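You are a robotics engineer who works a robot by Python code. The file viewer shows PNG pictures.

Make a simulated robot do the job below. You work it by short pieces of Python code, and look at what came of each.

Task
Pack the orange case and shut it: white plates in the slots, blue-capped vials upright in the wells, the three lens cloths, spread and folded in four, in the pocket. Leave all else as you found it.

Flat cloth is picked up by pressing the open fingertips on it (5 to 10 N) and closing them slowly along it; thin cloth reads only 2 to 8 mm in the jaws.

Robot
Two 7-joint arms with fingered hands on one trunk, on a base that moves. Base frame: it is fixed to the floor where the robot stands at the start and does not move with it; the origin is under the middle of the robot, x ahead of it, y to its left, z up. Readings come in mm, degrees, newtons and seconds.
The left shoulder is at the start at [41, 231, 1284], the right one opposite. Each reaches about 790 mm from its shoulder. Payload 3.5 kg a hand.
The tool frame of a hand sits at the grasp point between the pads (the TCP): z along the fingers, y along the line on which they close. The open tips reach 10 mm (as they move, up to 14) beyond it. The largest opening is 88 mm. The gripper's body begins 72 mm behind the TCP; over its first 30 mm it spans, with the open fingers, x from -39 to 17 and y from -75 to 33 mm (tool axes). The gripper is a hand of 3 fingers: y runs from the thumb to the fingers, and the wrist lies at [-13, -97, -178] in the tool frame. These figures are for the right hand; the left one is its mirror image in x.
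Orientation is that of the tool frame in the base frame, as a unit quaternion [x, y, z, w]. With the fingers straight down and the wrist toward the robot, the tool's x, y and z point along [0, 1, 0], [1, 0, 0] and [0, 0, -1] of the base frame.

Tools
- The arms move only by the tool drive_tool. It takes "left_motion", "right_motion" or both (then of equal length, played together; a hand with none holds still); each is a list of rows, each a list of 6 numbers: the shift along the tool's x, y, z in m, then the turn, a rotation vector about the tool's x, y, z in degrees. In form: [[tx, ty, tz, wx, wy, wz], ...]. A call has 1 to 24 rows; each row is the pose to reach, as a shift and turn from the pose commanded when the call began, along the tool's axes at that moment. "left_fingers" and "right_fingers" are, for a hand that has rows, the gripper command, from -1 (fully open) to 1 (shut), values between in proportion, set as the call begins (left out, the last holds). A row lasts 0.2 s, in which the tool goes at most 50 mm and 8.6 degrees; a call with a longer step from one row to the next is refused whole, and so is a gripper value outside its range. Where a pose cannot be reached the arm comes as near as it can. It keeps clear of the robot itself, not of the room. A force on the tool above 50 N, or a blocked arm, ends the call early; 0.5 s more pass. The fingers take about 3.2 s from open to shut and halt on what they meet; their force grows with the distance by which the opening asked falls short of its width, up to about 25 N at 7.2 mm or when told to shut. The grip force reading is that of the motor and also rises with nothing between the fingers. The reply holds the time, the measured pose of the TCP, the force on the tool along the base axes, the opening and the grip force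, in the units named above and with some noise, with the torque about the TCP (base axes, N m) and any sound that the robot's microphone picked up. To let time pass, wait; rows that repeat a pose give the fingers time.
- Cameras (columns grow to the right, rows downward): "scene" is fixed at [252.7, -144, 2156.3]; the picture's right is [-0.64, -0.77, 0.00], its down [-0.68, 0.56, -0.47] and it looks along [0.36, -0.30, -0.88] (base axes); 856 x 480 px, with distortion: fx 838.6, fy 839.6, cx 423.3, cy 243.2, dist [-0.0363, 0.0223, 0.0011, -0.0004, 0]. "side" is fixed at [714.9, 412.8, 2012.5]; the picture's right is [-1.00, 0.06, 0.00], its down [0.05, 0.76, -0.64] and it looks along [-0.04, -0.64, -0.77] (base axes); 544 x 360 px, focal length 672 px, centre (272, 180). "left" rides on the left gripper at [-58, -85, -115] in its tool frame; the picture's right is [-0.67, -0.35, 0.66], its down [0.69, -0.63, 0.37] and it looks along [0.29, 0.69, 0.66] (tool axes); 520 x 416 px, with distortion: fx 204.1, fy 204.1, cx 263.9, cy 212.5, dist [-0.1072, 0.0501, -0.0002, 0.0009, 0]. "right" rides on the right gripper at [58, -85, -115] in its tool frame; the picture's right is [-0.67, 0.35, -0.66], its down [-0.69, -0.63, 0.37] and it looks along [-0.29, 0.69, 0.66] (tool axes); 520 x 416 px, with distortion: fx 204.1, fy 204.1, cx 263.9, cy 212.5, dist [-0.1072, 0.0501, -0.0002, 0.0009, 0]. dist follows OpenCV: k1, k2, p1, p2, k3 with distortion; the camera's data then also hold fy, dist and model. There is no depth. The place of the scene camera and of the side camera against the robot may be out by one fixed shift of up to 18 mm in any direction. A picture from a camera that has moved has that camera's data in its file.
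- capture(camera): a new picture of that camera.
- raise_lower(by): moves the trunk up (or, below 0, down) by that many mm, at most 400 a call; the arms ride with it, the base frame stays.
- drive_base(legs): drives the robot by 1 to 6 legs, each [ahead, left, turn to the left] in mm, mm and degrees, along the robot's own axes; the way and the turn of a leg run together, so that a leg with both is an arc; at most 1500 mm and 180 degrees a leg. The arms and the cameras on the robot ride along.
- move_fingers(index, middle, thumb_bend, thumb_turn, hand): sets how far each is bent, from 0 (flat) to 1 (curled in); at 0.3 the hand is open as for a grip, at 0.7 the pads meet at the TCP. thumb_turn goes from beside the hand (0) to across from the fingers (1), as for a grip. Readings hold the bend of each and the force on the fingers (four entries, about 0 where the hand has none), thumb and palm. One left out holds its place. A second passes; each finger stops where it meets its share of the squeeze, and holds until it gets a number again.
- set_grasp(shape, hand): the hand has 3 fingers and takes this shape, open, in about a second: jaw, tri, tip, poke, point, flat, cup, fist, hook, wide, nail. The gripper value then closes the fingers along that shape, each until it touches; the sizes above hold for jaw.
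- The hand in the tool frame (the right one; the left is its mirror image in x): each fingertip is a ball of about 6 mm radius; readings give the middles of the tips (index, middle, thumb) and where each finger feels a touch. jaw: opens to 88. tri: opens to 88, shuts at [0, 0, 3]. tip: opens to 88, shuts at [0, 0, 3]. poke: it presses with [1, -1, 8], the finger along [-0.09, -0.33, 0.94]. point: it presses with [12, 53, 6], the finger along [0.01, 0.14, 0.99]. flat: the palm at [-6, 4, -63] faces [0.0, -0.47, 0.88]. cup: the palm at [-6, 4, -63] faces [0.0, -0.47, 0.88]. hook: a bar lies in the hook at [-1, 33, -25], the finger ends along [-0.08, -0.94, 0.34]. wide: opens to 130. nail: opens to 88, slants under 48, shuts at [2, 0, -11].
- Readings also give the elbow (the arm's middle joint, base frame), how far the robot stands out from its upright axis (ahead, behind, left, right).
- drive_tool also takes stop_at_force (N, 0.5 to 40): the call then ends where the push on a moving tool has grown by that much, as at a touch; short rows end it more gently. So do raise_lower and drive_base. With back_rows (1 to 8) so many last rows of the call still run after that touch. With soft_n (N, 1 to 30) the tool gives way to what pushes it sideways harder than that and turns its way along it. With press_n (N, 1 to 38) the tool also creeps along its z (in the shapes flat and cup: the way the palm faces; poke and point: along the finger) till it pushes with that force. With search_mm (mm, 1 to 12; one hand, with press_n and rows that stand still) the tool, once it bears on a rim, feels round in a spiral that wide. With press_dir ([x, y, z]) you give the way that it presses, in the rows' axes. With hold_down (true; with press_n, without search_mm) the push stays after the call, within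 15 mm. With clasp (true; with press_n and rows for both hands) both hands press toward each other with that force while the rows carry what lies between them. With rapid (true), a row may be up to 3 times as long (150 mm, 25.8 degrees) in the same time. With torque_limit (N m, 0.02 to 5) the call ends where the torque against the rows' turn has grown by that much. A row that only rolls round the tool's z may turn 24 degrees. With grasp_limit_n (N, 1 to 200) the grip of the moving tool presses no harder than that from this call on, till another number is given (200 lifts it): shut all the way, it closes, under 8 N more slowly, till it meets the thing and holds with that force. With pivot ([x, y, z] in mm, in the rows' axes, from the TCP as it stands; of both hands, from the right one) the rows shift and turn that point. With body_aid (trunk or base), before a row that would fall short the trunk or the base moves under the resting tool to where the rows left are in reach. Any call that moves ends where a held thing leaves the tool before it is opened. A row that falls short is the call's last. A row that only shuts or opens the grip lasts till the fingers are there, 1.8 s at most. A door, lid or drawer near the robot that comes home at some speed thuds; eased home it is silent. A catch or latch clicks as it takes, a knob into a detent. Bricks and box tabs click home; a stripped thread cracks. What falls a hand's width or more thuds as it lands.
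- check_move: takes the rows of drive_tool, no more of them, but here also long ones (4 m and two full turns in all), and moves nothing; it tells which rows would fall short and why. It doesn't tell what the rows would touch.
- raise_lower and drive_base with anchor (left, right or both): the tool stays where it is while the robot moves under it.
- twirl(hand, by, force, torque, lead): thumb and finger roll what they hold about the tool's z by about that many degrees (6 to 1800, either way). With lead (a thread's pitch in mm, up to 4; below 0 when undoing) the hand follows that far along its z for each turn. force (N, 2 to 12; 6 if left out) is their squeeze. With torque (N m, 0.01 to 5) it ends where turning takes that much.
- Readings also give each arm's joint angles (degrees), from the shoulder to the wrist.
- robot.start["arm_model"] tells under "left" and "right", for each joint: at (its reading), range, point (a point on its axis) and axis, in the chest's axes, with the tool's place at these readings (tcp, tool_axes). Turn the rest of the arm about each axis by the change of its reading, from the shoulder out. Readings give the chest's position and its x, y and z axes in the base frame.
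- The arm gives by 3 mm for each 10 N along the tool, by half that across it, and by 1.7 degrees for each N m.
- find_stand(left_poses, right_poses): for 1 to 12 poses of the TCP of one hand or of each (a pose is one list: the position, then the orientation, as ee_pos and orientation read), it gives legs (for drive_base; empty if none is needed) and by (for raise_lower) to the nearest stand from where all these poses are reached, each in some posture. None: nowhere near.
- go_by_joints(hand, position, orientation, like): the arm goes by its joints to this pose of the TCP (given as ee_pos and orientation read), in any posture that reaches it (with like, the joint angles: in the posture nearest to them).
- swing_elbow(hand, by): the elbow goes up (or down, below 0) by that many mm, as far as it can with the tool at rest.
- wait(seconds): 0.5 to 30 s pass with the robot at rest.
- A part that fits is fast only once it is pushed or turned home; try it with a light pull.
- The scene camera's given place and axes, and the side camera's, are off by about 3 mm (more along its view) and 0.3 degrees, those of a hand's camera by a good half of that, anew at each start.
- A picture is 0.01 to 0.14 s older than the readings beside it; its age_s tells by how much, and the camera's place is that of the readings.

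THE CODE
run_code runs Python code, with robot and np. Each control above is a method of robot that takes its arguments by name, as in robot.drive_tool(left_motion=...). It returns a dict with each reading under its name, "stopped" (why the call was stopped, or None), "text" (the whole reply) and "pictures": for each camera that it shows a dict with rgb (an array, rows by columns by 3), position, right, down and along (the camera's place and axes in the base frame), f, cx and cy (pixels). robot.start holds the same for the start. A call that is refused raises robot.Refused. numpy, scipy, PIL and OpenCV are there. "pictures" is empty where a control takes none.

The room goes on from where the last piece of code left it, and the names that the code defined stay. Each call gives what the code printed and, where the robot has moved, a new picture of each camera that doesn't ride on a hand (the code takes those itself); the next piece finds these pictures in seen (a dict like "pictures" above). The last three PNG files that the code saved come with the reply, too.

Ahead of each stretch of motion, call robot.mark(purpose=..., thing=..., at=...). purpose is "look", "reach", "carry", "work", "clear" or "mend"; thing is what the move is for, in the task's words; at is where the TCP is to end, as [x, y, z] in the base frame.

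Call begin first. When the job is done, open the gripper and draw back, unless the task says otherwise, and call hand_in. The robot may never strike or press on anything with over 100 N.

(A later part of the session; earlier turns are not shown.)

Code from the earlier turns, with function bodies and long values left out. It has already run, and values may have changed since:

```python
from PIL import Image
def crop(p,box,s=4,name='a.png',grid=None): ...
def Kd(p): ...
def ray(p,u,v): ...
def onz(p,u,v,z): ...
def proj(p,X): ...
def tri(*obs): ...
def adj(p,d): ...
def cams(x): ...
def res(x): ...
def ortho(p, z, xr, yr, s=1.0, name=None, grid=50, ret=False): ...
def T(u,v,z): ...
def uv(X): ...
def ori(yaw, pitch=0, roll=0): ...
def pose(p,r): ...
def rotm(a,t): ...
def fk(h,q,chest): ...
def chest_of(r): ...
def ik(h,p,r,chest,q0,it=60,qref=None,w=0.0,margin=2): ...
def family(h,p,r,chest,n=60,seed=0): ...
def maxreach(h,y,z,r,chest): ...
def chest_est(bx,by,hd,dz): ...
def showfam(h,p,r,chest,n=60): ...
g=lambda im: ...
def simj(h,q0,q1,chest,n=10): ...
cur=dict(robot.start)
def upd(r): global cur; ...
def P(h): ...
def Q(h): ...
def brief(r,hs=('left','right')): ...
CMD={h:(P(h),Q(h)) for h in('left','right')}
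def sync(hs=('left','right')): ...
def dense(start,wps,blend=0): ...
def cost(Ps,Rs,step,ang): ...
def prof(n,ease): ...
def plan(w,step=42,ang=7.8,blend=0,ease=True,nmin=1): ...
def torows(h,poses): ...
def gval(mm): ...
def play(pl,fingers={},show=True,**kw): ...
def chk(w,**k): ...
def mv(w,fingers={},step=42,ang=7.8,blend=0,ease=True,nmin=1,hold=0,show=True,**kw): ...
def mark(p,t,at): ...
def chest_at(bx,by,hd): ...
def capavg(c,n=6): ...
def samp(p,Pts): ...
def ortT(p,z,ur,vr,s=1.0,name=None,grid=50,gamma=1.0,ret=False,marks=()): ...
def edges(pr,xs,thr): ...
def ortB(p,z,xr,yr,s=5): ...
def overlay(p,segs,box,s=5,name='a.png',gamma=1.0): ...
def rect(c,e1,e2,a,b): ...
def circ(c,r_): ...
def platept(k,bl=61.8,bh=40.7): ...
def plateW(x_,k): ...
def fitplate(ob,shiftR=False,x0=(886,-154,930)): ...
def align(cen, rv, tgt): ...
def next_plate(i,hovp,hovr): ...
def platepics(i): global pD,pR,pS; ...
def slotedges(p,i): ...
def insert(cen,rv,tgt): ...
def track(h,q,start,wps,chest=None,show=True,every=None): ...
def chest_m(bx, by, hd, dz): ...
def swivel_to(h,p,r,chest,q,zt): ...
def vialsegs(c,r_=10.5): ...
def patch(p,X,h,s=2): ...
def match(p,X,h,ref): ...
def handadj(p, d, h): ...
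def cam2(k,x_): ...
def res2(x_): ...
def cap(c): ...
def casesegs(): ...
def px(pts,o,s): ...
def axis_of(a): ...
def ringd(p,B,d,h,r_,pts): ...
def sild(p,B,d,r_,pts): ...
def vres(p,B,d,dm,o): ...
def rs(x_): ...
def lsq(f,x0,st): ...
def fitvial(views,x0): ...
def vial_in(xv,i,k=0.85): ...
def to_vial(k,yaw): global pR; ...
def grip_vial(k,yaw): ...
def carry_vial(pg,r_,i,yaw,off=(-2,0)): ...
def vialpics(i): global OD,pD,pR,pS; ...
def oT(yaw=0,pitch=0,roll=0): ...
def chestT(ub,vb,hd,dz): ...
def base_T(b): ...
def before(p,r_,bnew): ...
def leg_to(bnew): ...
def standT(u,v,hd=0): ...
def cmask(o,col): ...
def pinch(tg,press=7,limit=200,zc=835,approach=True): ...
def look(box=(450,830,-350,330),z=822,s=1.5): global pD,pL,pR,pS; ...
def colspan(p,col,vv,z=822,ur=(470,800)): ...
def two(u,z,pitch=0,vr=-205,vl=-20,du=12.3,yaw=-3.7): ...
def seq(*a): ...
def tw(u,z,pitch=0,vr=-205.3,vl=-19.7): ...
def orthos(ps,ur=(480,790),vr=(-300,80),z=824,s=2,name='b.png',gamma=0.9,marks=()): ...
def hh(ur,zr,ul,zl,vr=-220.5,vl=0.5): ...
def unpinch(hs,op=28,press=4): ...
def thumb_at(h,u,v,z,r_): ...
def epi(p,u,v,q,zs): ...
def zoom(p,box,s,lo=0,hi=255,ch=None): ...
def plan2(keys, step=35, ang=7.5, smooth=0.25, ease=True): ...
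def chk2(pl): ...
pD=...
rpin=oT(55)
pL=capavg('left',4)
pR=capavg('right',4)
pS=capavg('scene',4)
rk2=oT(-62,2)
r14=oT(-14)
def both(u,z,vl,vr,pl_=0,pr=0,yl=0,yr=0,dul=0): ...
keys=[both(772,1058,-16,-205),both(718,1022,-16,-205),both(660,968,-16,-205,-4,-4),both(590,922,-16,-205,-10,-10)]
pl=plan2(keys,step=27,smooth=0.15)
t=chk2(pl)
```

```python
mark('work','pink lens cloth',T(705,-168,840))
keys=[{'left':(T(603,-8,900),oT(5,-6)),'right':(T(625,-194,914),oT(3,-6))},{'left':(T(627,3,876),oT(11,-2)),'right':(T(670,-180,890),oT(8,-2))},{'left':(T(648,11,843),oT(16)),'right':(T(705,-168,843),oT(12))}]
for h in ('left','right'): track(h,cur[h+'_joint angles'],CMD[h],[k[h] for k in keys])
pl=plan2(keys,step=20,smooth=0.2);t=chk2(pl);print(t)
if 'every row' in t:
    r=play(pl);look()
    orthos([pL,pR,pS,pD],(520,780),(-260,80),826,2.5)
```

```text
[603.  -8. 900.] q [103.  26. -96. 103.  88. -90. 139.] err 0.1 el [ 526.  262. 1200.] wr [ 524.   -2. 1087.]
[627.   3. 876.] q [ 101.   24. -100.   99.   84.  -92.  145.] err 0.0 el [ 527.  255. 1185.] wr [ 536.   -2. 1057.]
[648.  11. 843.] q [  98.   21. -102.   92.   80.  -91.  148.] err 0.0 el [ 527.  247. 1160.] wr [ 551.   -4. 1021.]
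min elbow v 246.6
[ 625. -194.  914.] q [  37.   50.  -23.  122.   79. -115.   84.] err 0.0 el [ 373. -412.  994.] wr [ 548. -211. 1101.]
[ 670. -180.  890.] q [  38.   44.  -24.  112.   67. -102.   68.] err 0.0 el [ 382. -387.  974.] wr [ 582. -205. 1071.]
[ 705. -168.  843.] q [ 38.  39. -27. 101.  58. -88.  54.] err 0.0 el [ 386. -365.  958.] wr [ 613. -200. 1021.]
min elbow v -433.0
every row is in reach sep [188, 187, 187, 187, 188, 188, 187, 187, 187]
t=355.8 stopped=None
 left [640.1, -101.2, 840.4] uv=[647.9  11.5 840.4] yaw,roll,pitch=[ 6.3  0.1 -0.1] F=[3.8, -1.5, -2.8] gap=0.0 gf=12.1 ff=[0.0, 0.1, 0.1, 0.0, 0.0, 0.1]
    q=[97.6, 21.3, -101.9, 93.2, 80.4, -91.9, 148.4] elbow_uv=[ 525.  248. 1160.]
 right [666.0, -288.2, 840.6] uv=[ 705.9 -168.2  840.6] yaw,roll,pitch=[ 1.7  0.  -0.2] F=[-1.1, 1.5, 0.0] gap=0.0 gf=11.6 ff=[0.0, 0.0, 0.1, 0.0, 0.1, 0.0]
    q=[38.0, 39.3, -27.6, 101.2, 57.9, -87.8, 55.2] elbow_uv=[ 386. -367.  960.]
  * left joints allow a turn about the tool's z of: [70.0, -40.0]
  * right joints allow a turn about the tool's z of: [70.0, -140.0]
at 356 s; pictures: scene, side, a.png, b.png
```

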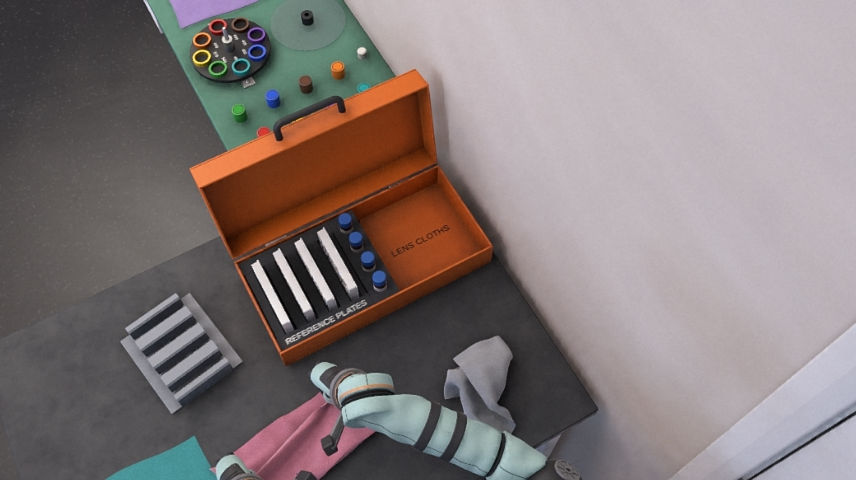

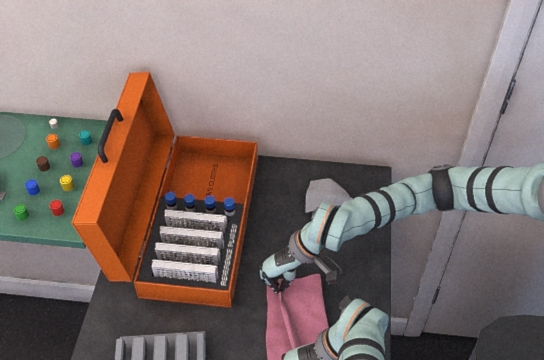

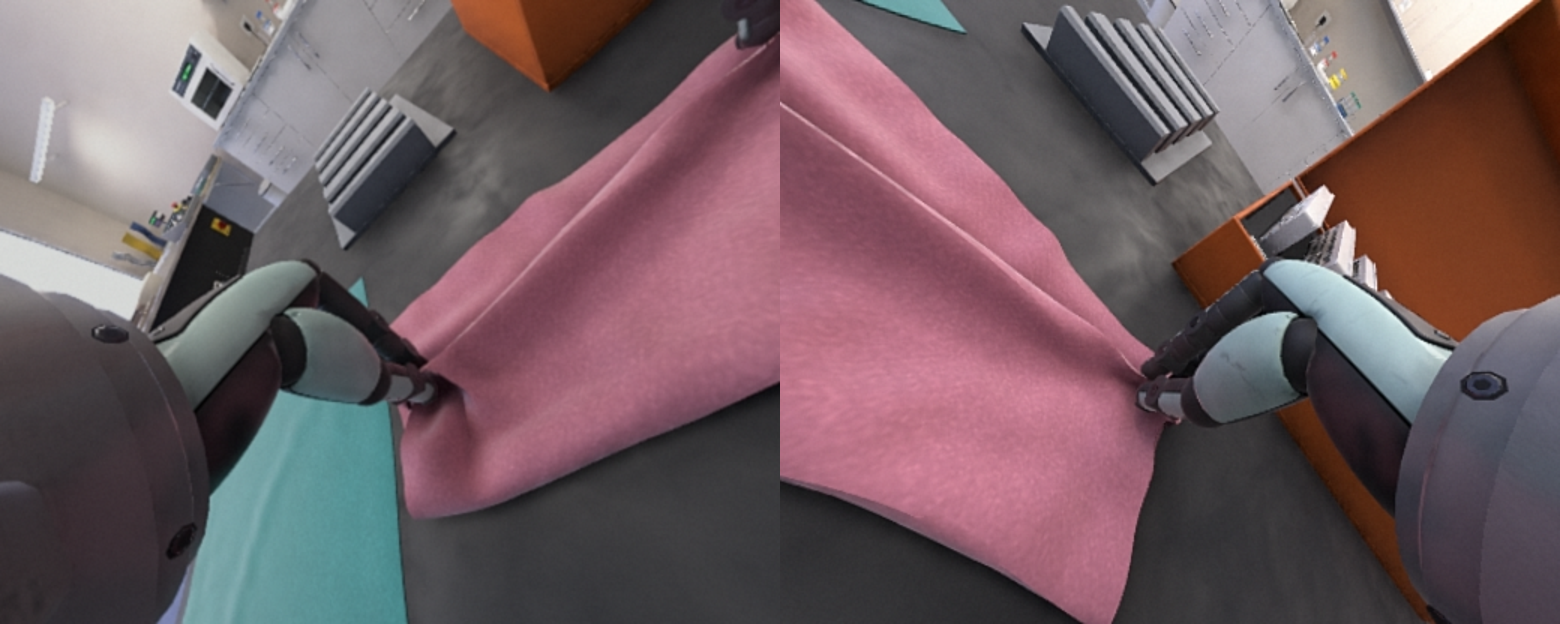

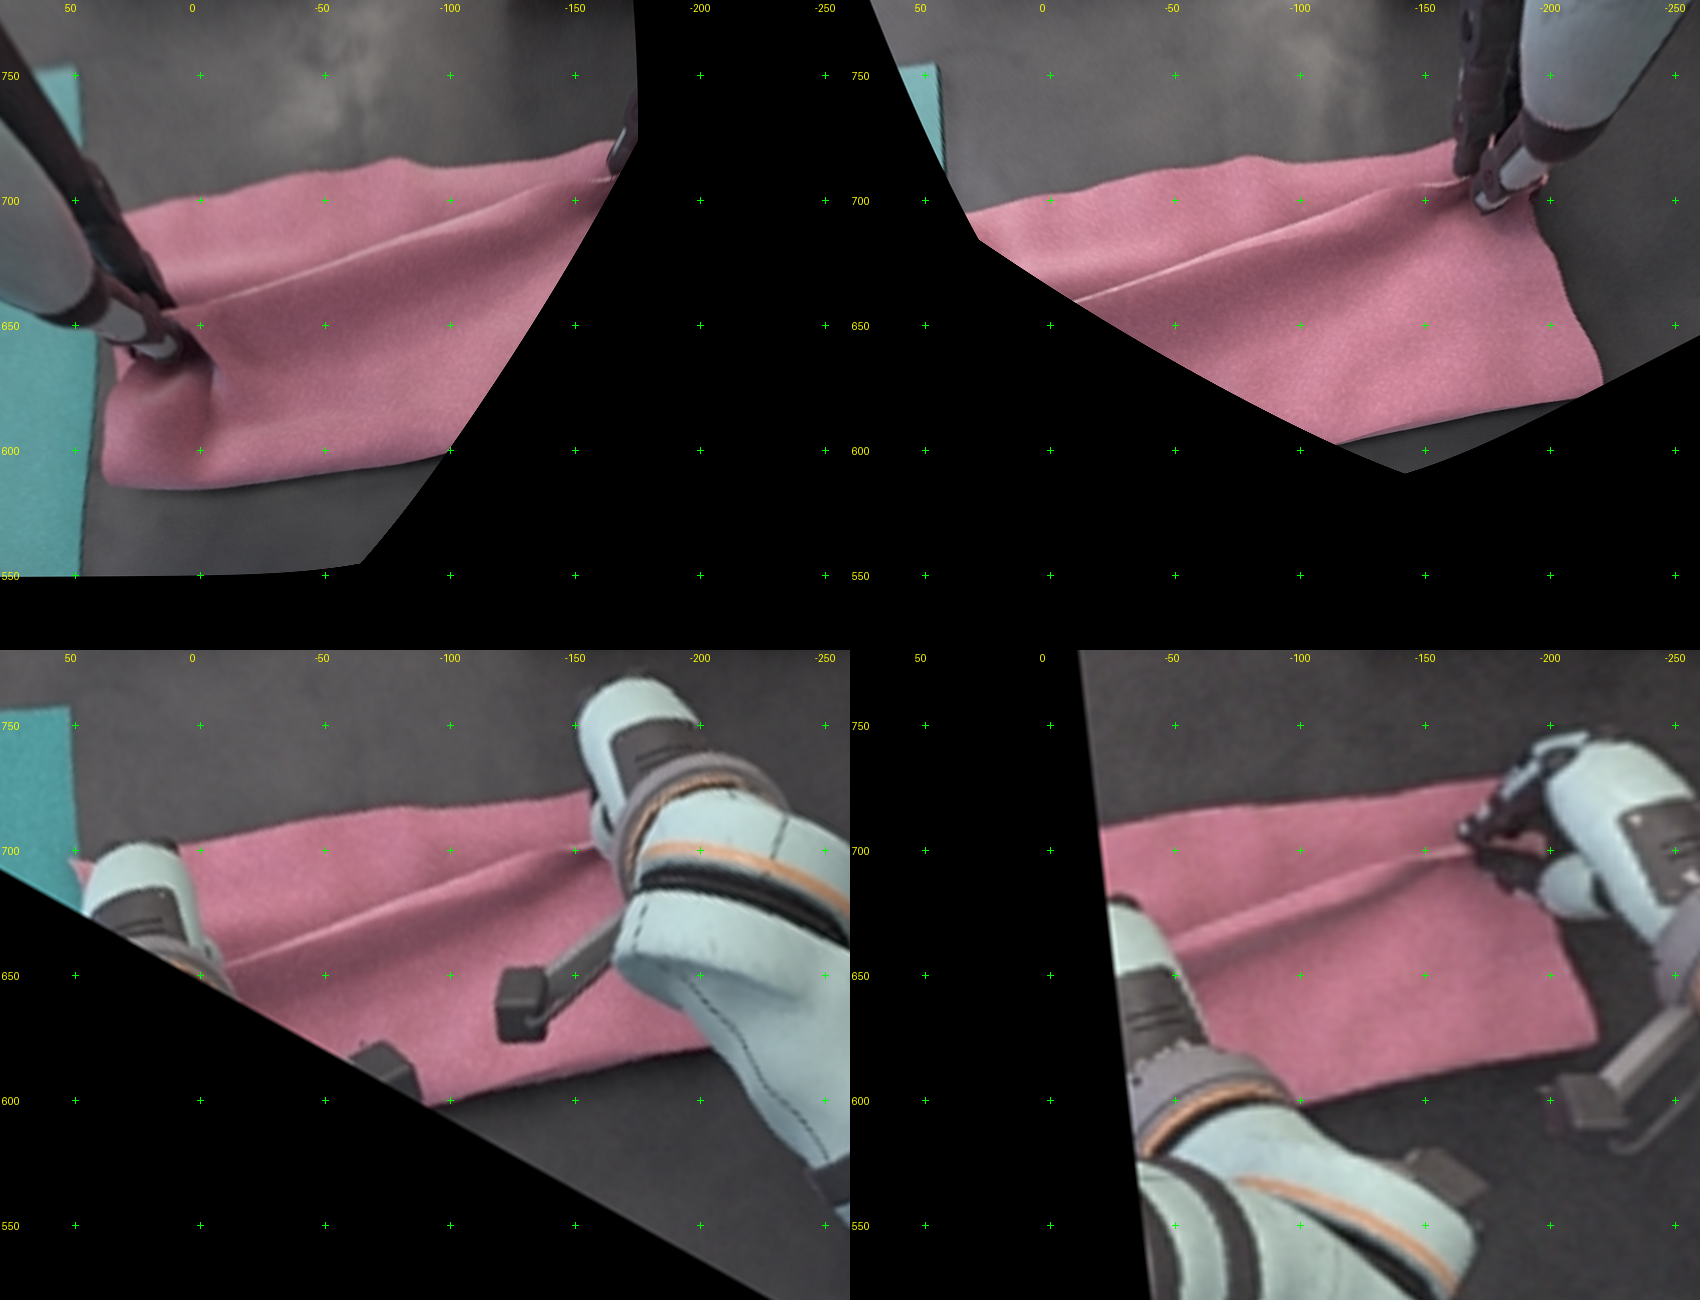

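```python
hs=['left','right']
mark('clear','pink lens cloth',T(705,-168,875))
r=mv({h:[(CMD[h][0]*[1,1,0]+[0,0,834],CMD[h][1])] for h in hs},step=10,show=False)
r=play({h:[CMD[h]]*2 for h in hs},press_n=3.5,show=False)
r=play({h:[CMD[h]]*6 for h in hs},{'left':gval(42),'right':gval(29)},press_n=3.5)
r=mv({h:[(CMD[h][0]*[1,1,0]+[0,0,878],CMD[h][1])] for h in hs},step=25,show=False)
look()
orthos([pL,pR,pS,pD],(520,780),(-260,80),825,2.5)
```

```text
t=359.2 stopped=None
 left [640.6, -100.7, 830.6] uv=[648.4  12.1 830.6] yaw,roll,pitch=[6.3 0.2 0. ] F=[2.5, -0.9, 6.0] gap=27.6 gf=1.0 ff=[0.0, 0.1, 0.0, 0.0, 0.0, 0.0]
    q=[96.3, 20.6, -102.4, 92.0, 78.9, -91.2, 148.3] elbow_uv=[ 525.  247. 1152.]
 right [666.0, -288.4, 830.0] uv=[ 706.  -168.4  830. ] yaw,roll,pitch=[ 1.7  0.  -0.2] F=[0.1, -0.3, 1.0] gap=30.4 gf=0.1 ff=[0.1, 0.0, 0.0, 0.1, 0.1, 0.1]
    q=[37.4, 38.8, -28.1, 99.9, 56.4, -85.7, 54.1] elbow_uv=[ 383. -365.  956.]
  * left_mean force: [3.08, -0.34, 2.5]
  * right_mean force: [-0.28, 1.84, 1.12]
  * left joints allow a turn about the tool's z of: [80.0, -30.0]
  * right joints allow a turn about the tool's z of: [70.0, -130.0]
at 360 s; pictures: scene, side, a.png, b.png
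```

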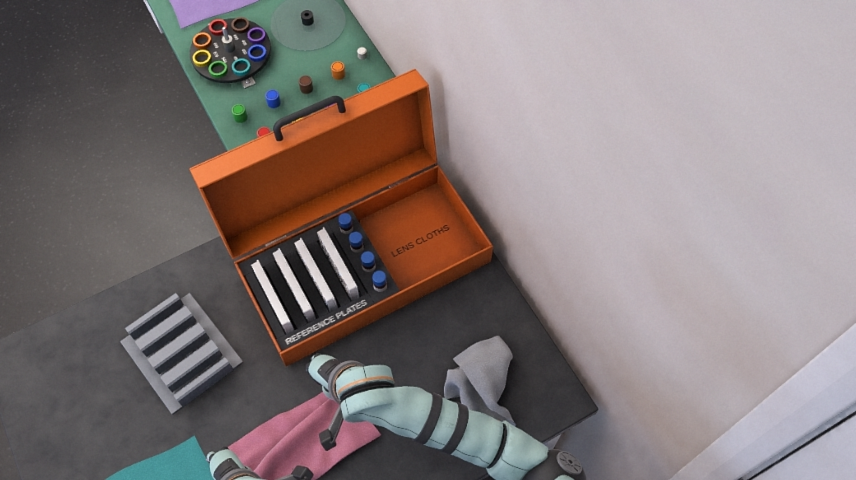

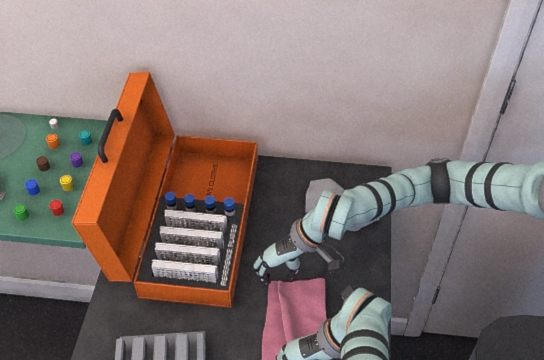

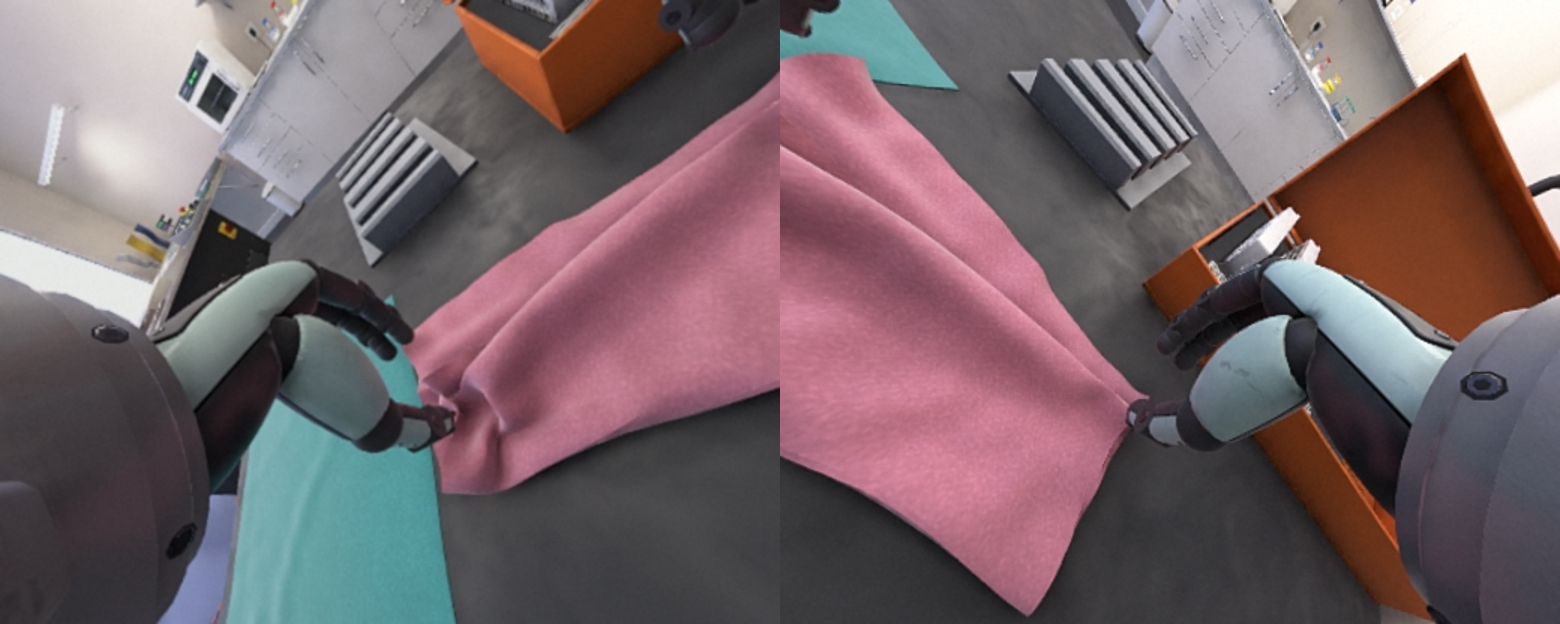

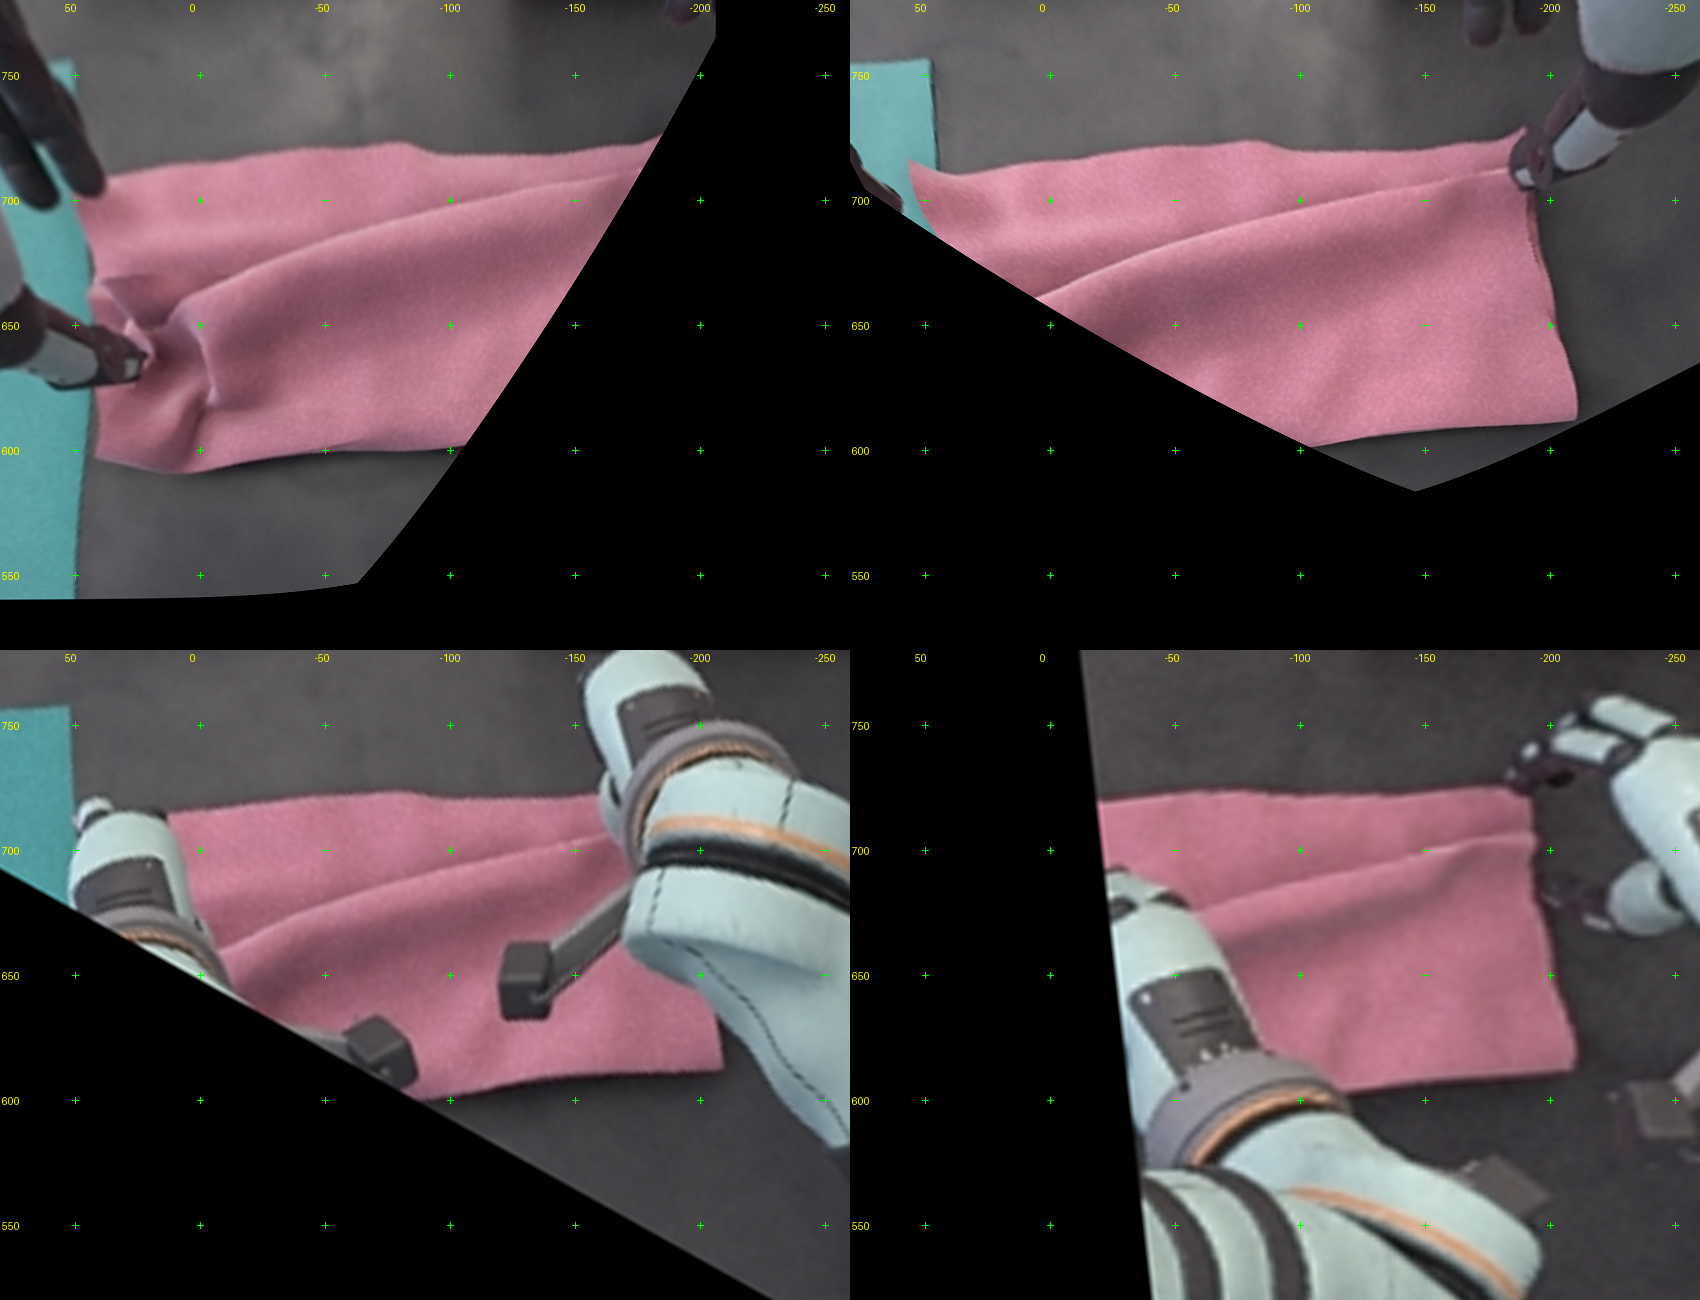

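```python
pL=capavg('left',10)
def enh(p,box,s,amt=2.5,sig=6):
    import cv2
    x0,y0,x1,y1=box;a=p['rgb'].astype('f4');b=cv2.GaussianBlur(a,(0,0),sig);a=np.clip(b+amt*(a-b),0,255)[y0:y1,x0:x1]
    return Image.fromarray(a.astype('u1')).resize((int((x1-x0)*s),int((y1-y0)*s)),Image.BICUBIC)
enh(pL,(240,120,440,340),5,2.5).save('a.png')
pR=capavg('right',10);enh(pR,(0,20,260,320),3.5,3).save('b.png')
```

```text
at 360 s; pictures: a.png, b.png
```

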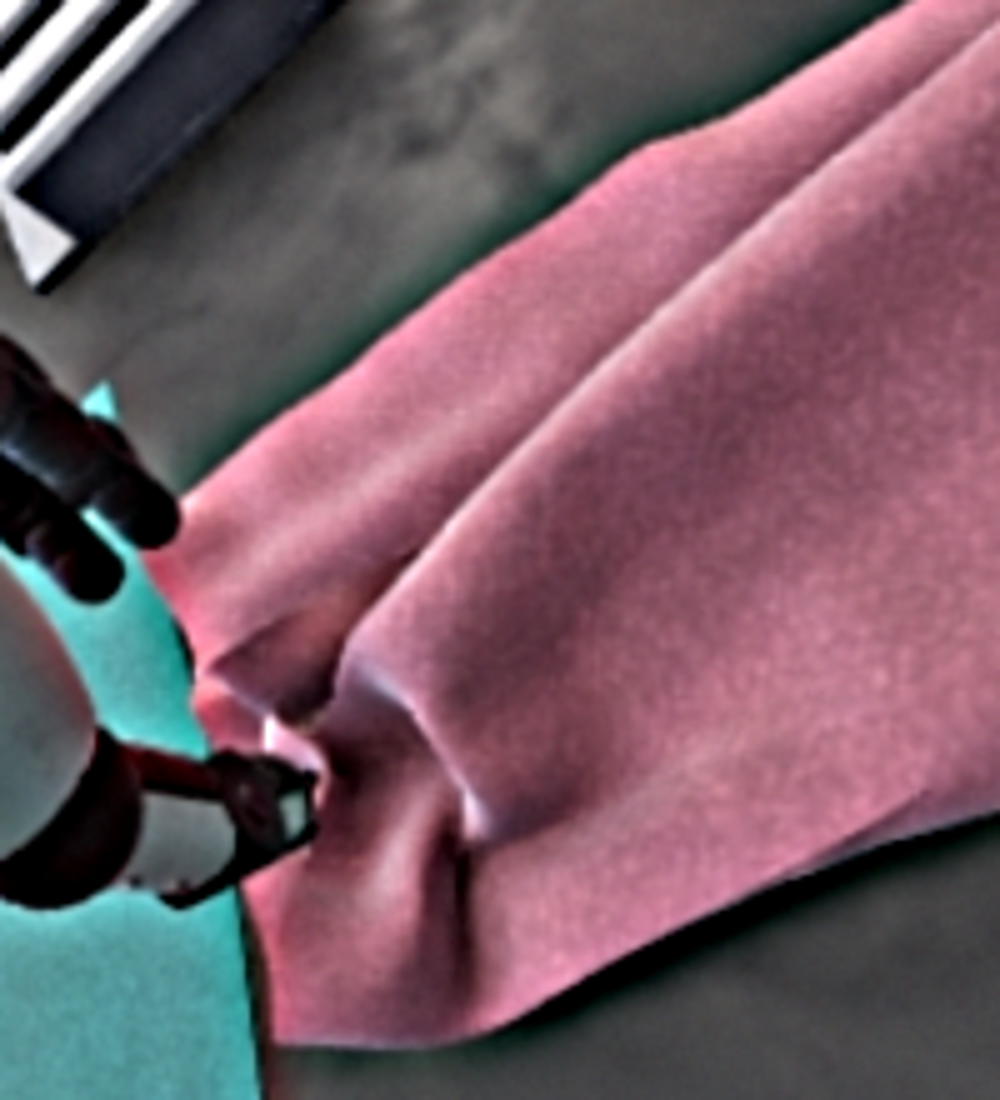

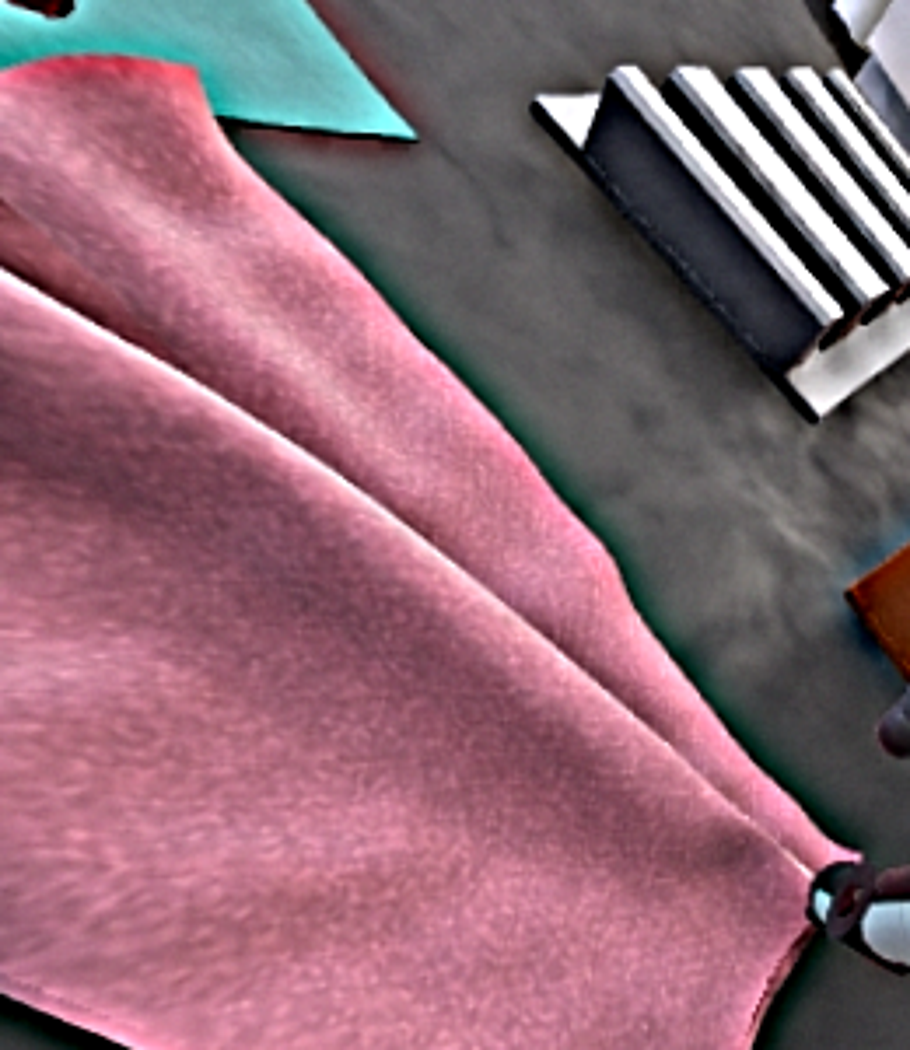

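```python
pD=capavg('side',16);pS=capavg('scene',16)
im=Image.new('RGB',(1700,800));im.paste(enh(pD,(250,270,340,360),8.8,3,4),(0,0));im.paste(enh(pS,(215,380,345,480),7,3,4),(790,0));im.save('a.png')
```

```text
at 360 s; pictures: a.png
```

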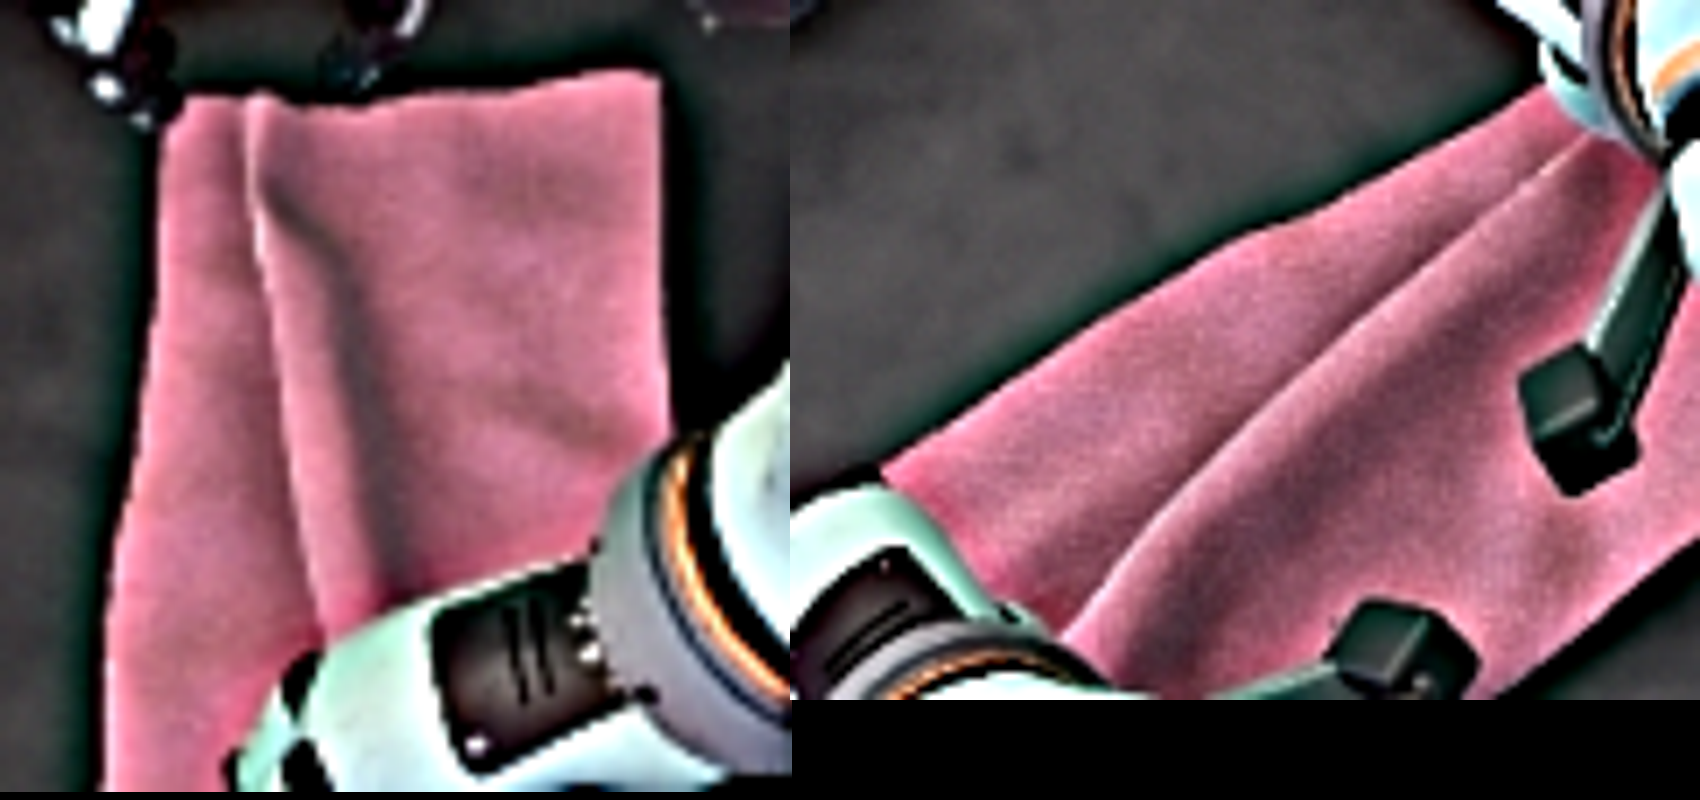

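```python
rA=oT(10);rB=oT(22)
mark('mend','pink lens cloth',T(699,-152,837))
keys=[{'left':(T(660,-10,868),rA),'right':(T(700,-154,868),rB)},{'left':(T(662,-14,838),rA),'right':(T(699,-154,837),rB)}]
pl=plan2(keys,step=18);t=chk2(pl);print(t)
if 'every row' in t:
    r=play(pl,{'left':gval(26),'right':gval(26)})
    r=play({h:[CMD[h]]*7 for h in hs},{h:1.0 for h in hs},grasp_limit_n=10);print({h:r[h+'_fingertips'] for h in hs})
    keys=[{'left':(T(664,-14,862),rA),'right':(T(700,-154,862),rB)},{'left':(T(672,-13,888),rA),'right':(T(708,-153,880),rB)}]
    r=play(plan2(keys,step=16));look()
    orthos([pL,pR,pS,pD],(560,780),(-240,80),825,2.5)
```

```text
every row is in reach sep [176, 159, 149, 145, 144]
t=361.6 stopped=None
 left [648.8, -128.9, 836.6] uv=[661.3 -14.3 836.6] yaw,roll,pitch=[ 0.2 -0.2 -0. ] F=[4.7, -0.6, 0.0] gap=26.4 gf=0.1 ff=[0.0, 0.0, 0.1, 0.0, 0.0, 0.0]
    q=[95.7, 18.6, -99.7, 87.5, 76.3, -87.5, 139.0] elbow_uv=[ 524.  237. 1146.]
 right [661.1, -272.9, 836.0] uv=[ 698.4 -154.   836. ] yaw,roll,pitch=[12.3 -0.2 -0. ] F=[0.8, 1.0, -0.1] gap=24.0 gf=0.0 ff=[0.0, 0.1, 0.0, 0.0, 0.0, 0.0]
    q=[37.7, 39.9, -28.3, 101.0, 62.0, -82.8, 43.1] elbow_uv=[ 384. -370.  960.]
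  * left joints allow a turn about the tool's z of: [60.0, -50.0]
  * right joints allow a turn about the tool's z of: [50.0, -140.0]
t=364.8 stopped=None
 left [648.8, -129.6, 836.4] uv=[661.4 -15.  836.4] yaw,roll,pitch=[-0.3 -0.2  0. ] F=[4.4, -3.6, 1.7] gap=0.0 gf=10.3 ff=[0.0, 0.0, 0.0, 0.0, 0.0, 0.1]
    q=[95.6, 18.6, -99.6, 87.4, 76.1, -87.1, 138.3] elbow_uv=[ 524.  237. 1146.]
 right [661.0, -272.7, 836.3] uv=[ 698.3 -153.8  836.3] yaw,roll,pitch=[12.3 -0.2 -0. ] F=[0.5, 2.5, 0.5] gap=0.0 gf=9.8 ff=[0.1, 0.0, 0.1, 0.1, 0.1, 0.0]
    q=[37.8, 39.9, -28.3, 101.0, 62.0, -82.8, 43.2] elbow_uv=[ 384. -370.  960.]
  * left_mean force: [4.37, -2.33, 0.93]
  * right_mean force: [0.62, 1.63, 0.2]
  * left joints allow a turn about the tool's z of: [60.0, -50.0]
  * right joints allow a turn about the tool's z of: [50.0, -140.0]
{'left': [[-5.3, 2.6, 3.0], [8.4, 0.7, 4.1], [-0.4, -8.2, 3.7]], 'right': [[0.8, 5.0, 4.7], [-11.1, 1.6, 3.7], [-2.3, -6.8, 3.7]]}
t=366.3 stopped=None
 left [659.1, -130.0, 886.4] uv=[671.7 -13.6 886.4] yaw,roll,pitch=[-0.3 -0.1 -0.1] F=[3.0, -2.1, -0.4] gap=0.0 gf=10.1 ff=[0.0, 0.0, 0.0, 0.0, 0.0, 0.1]
    q=[100.2, 22.0, -96.3, 89.7, 82.0, -89.6, 135.6] elbow_uv=[ 525.  246. 1177.]
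 right [670.7, -273.3, 879.1] uv=[ 708.  -152.7  879.1] yaw,roll,pitch=[12.3 -0.2 -0. ] F=[-1.5, 2.6, -0.1] gap=0.0 gf=9.8 ff=[0.0, 0.0, 0.1, 0.0, 0.0, 0.1]
    q=[42.6, 41.5, -27.2, 102.1, 68.0, -88.8, 46.5] elbow_uv=[ 403. -372.  980.]
  * left joints allow a turn about the tool's z of: [70.0, -50.0]
  * right joints allow a turn about the tool's z of: [40.0, -140.0]
at 366 s; pictures: scene, side, a.png, b.png
```

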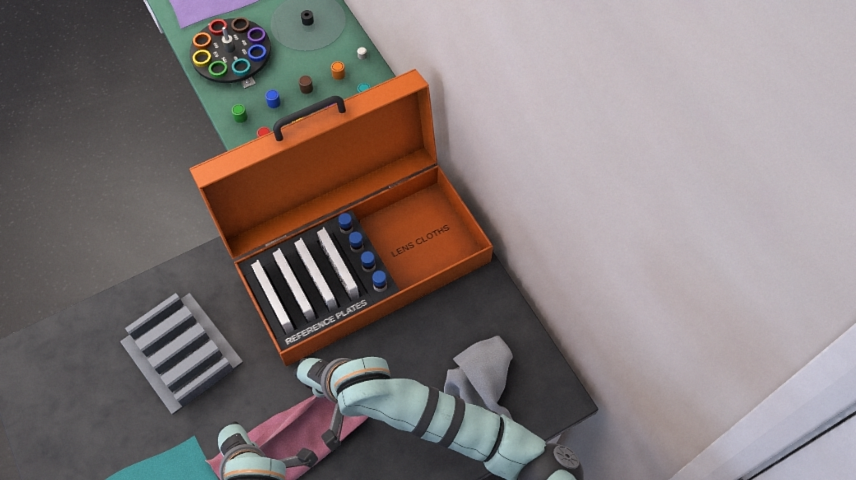

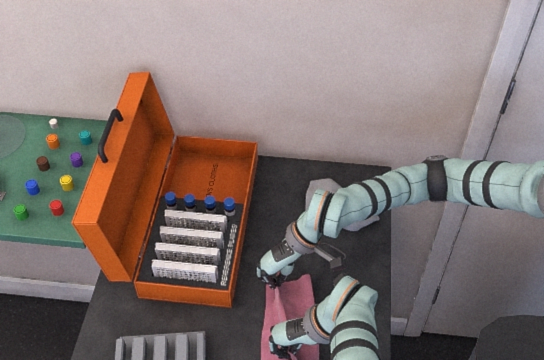

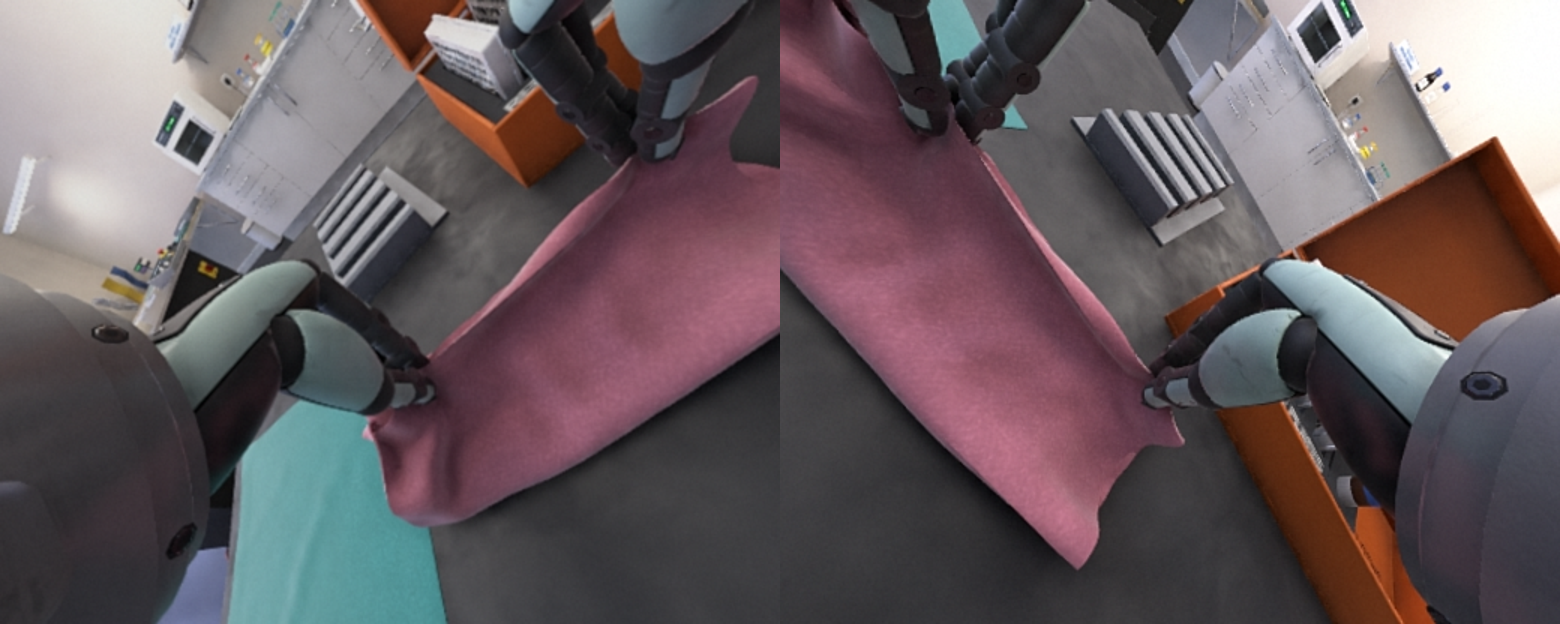

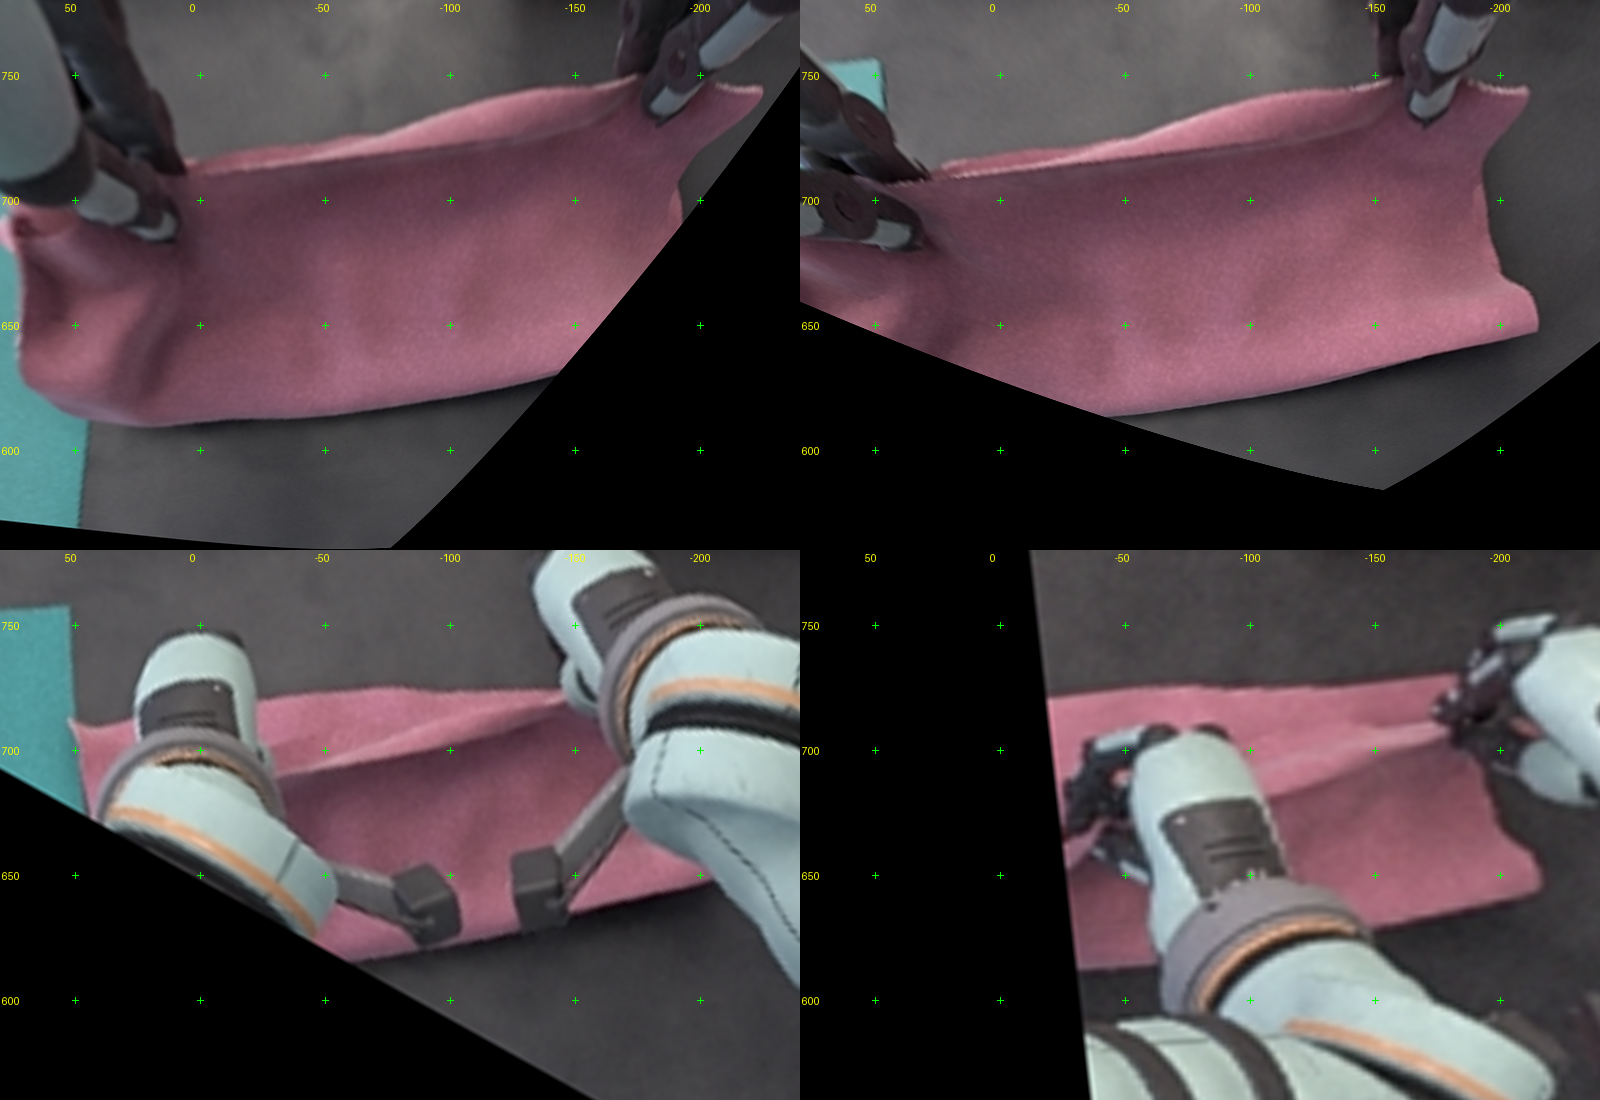

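```python
rA2=oT(10,38);rB2=oT(20,38)
keys=[{'left':(T(692,-12,878),rA2),'right':(T(722,-152,870),rB2)}]
for h in hs: track(h,cur[h+'_joint angles'],CMD[h],[k[h] for k in keys])
pl=plan2(keys,step=18);t=chk2(pl);print(t)
```

```text
[692. -12. 878.] q [  96.   10. -110.   89.   60. -119.  171.] err 0.1 el [ 518.  198. 1131.] wr [507. -32. 958.]
min elbow v 196.5
[ 722. -152.  870.] q [ 19.  33. -19. 107.  24. -36.  31.] err 0.0 el [ 301. -360.  904.] wr [ 552. -227.  950.]
min elbow v -377.3
every row is in reach sep [144, 144, 144, 143, 143, 143, 143]
at 366 s; pictures: scene, side
```

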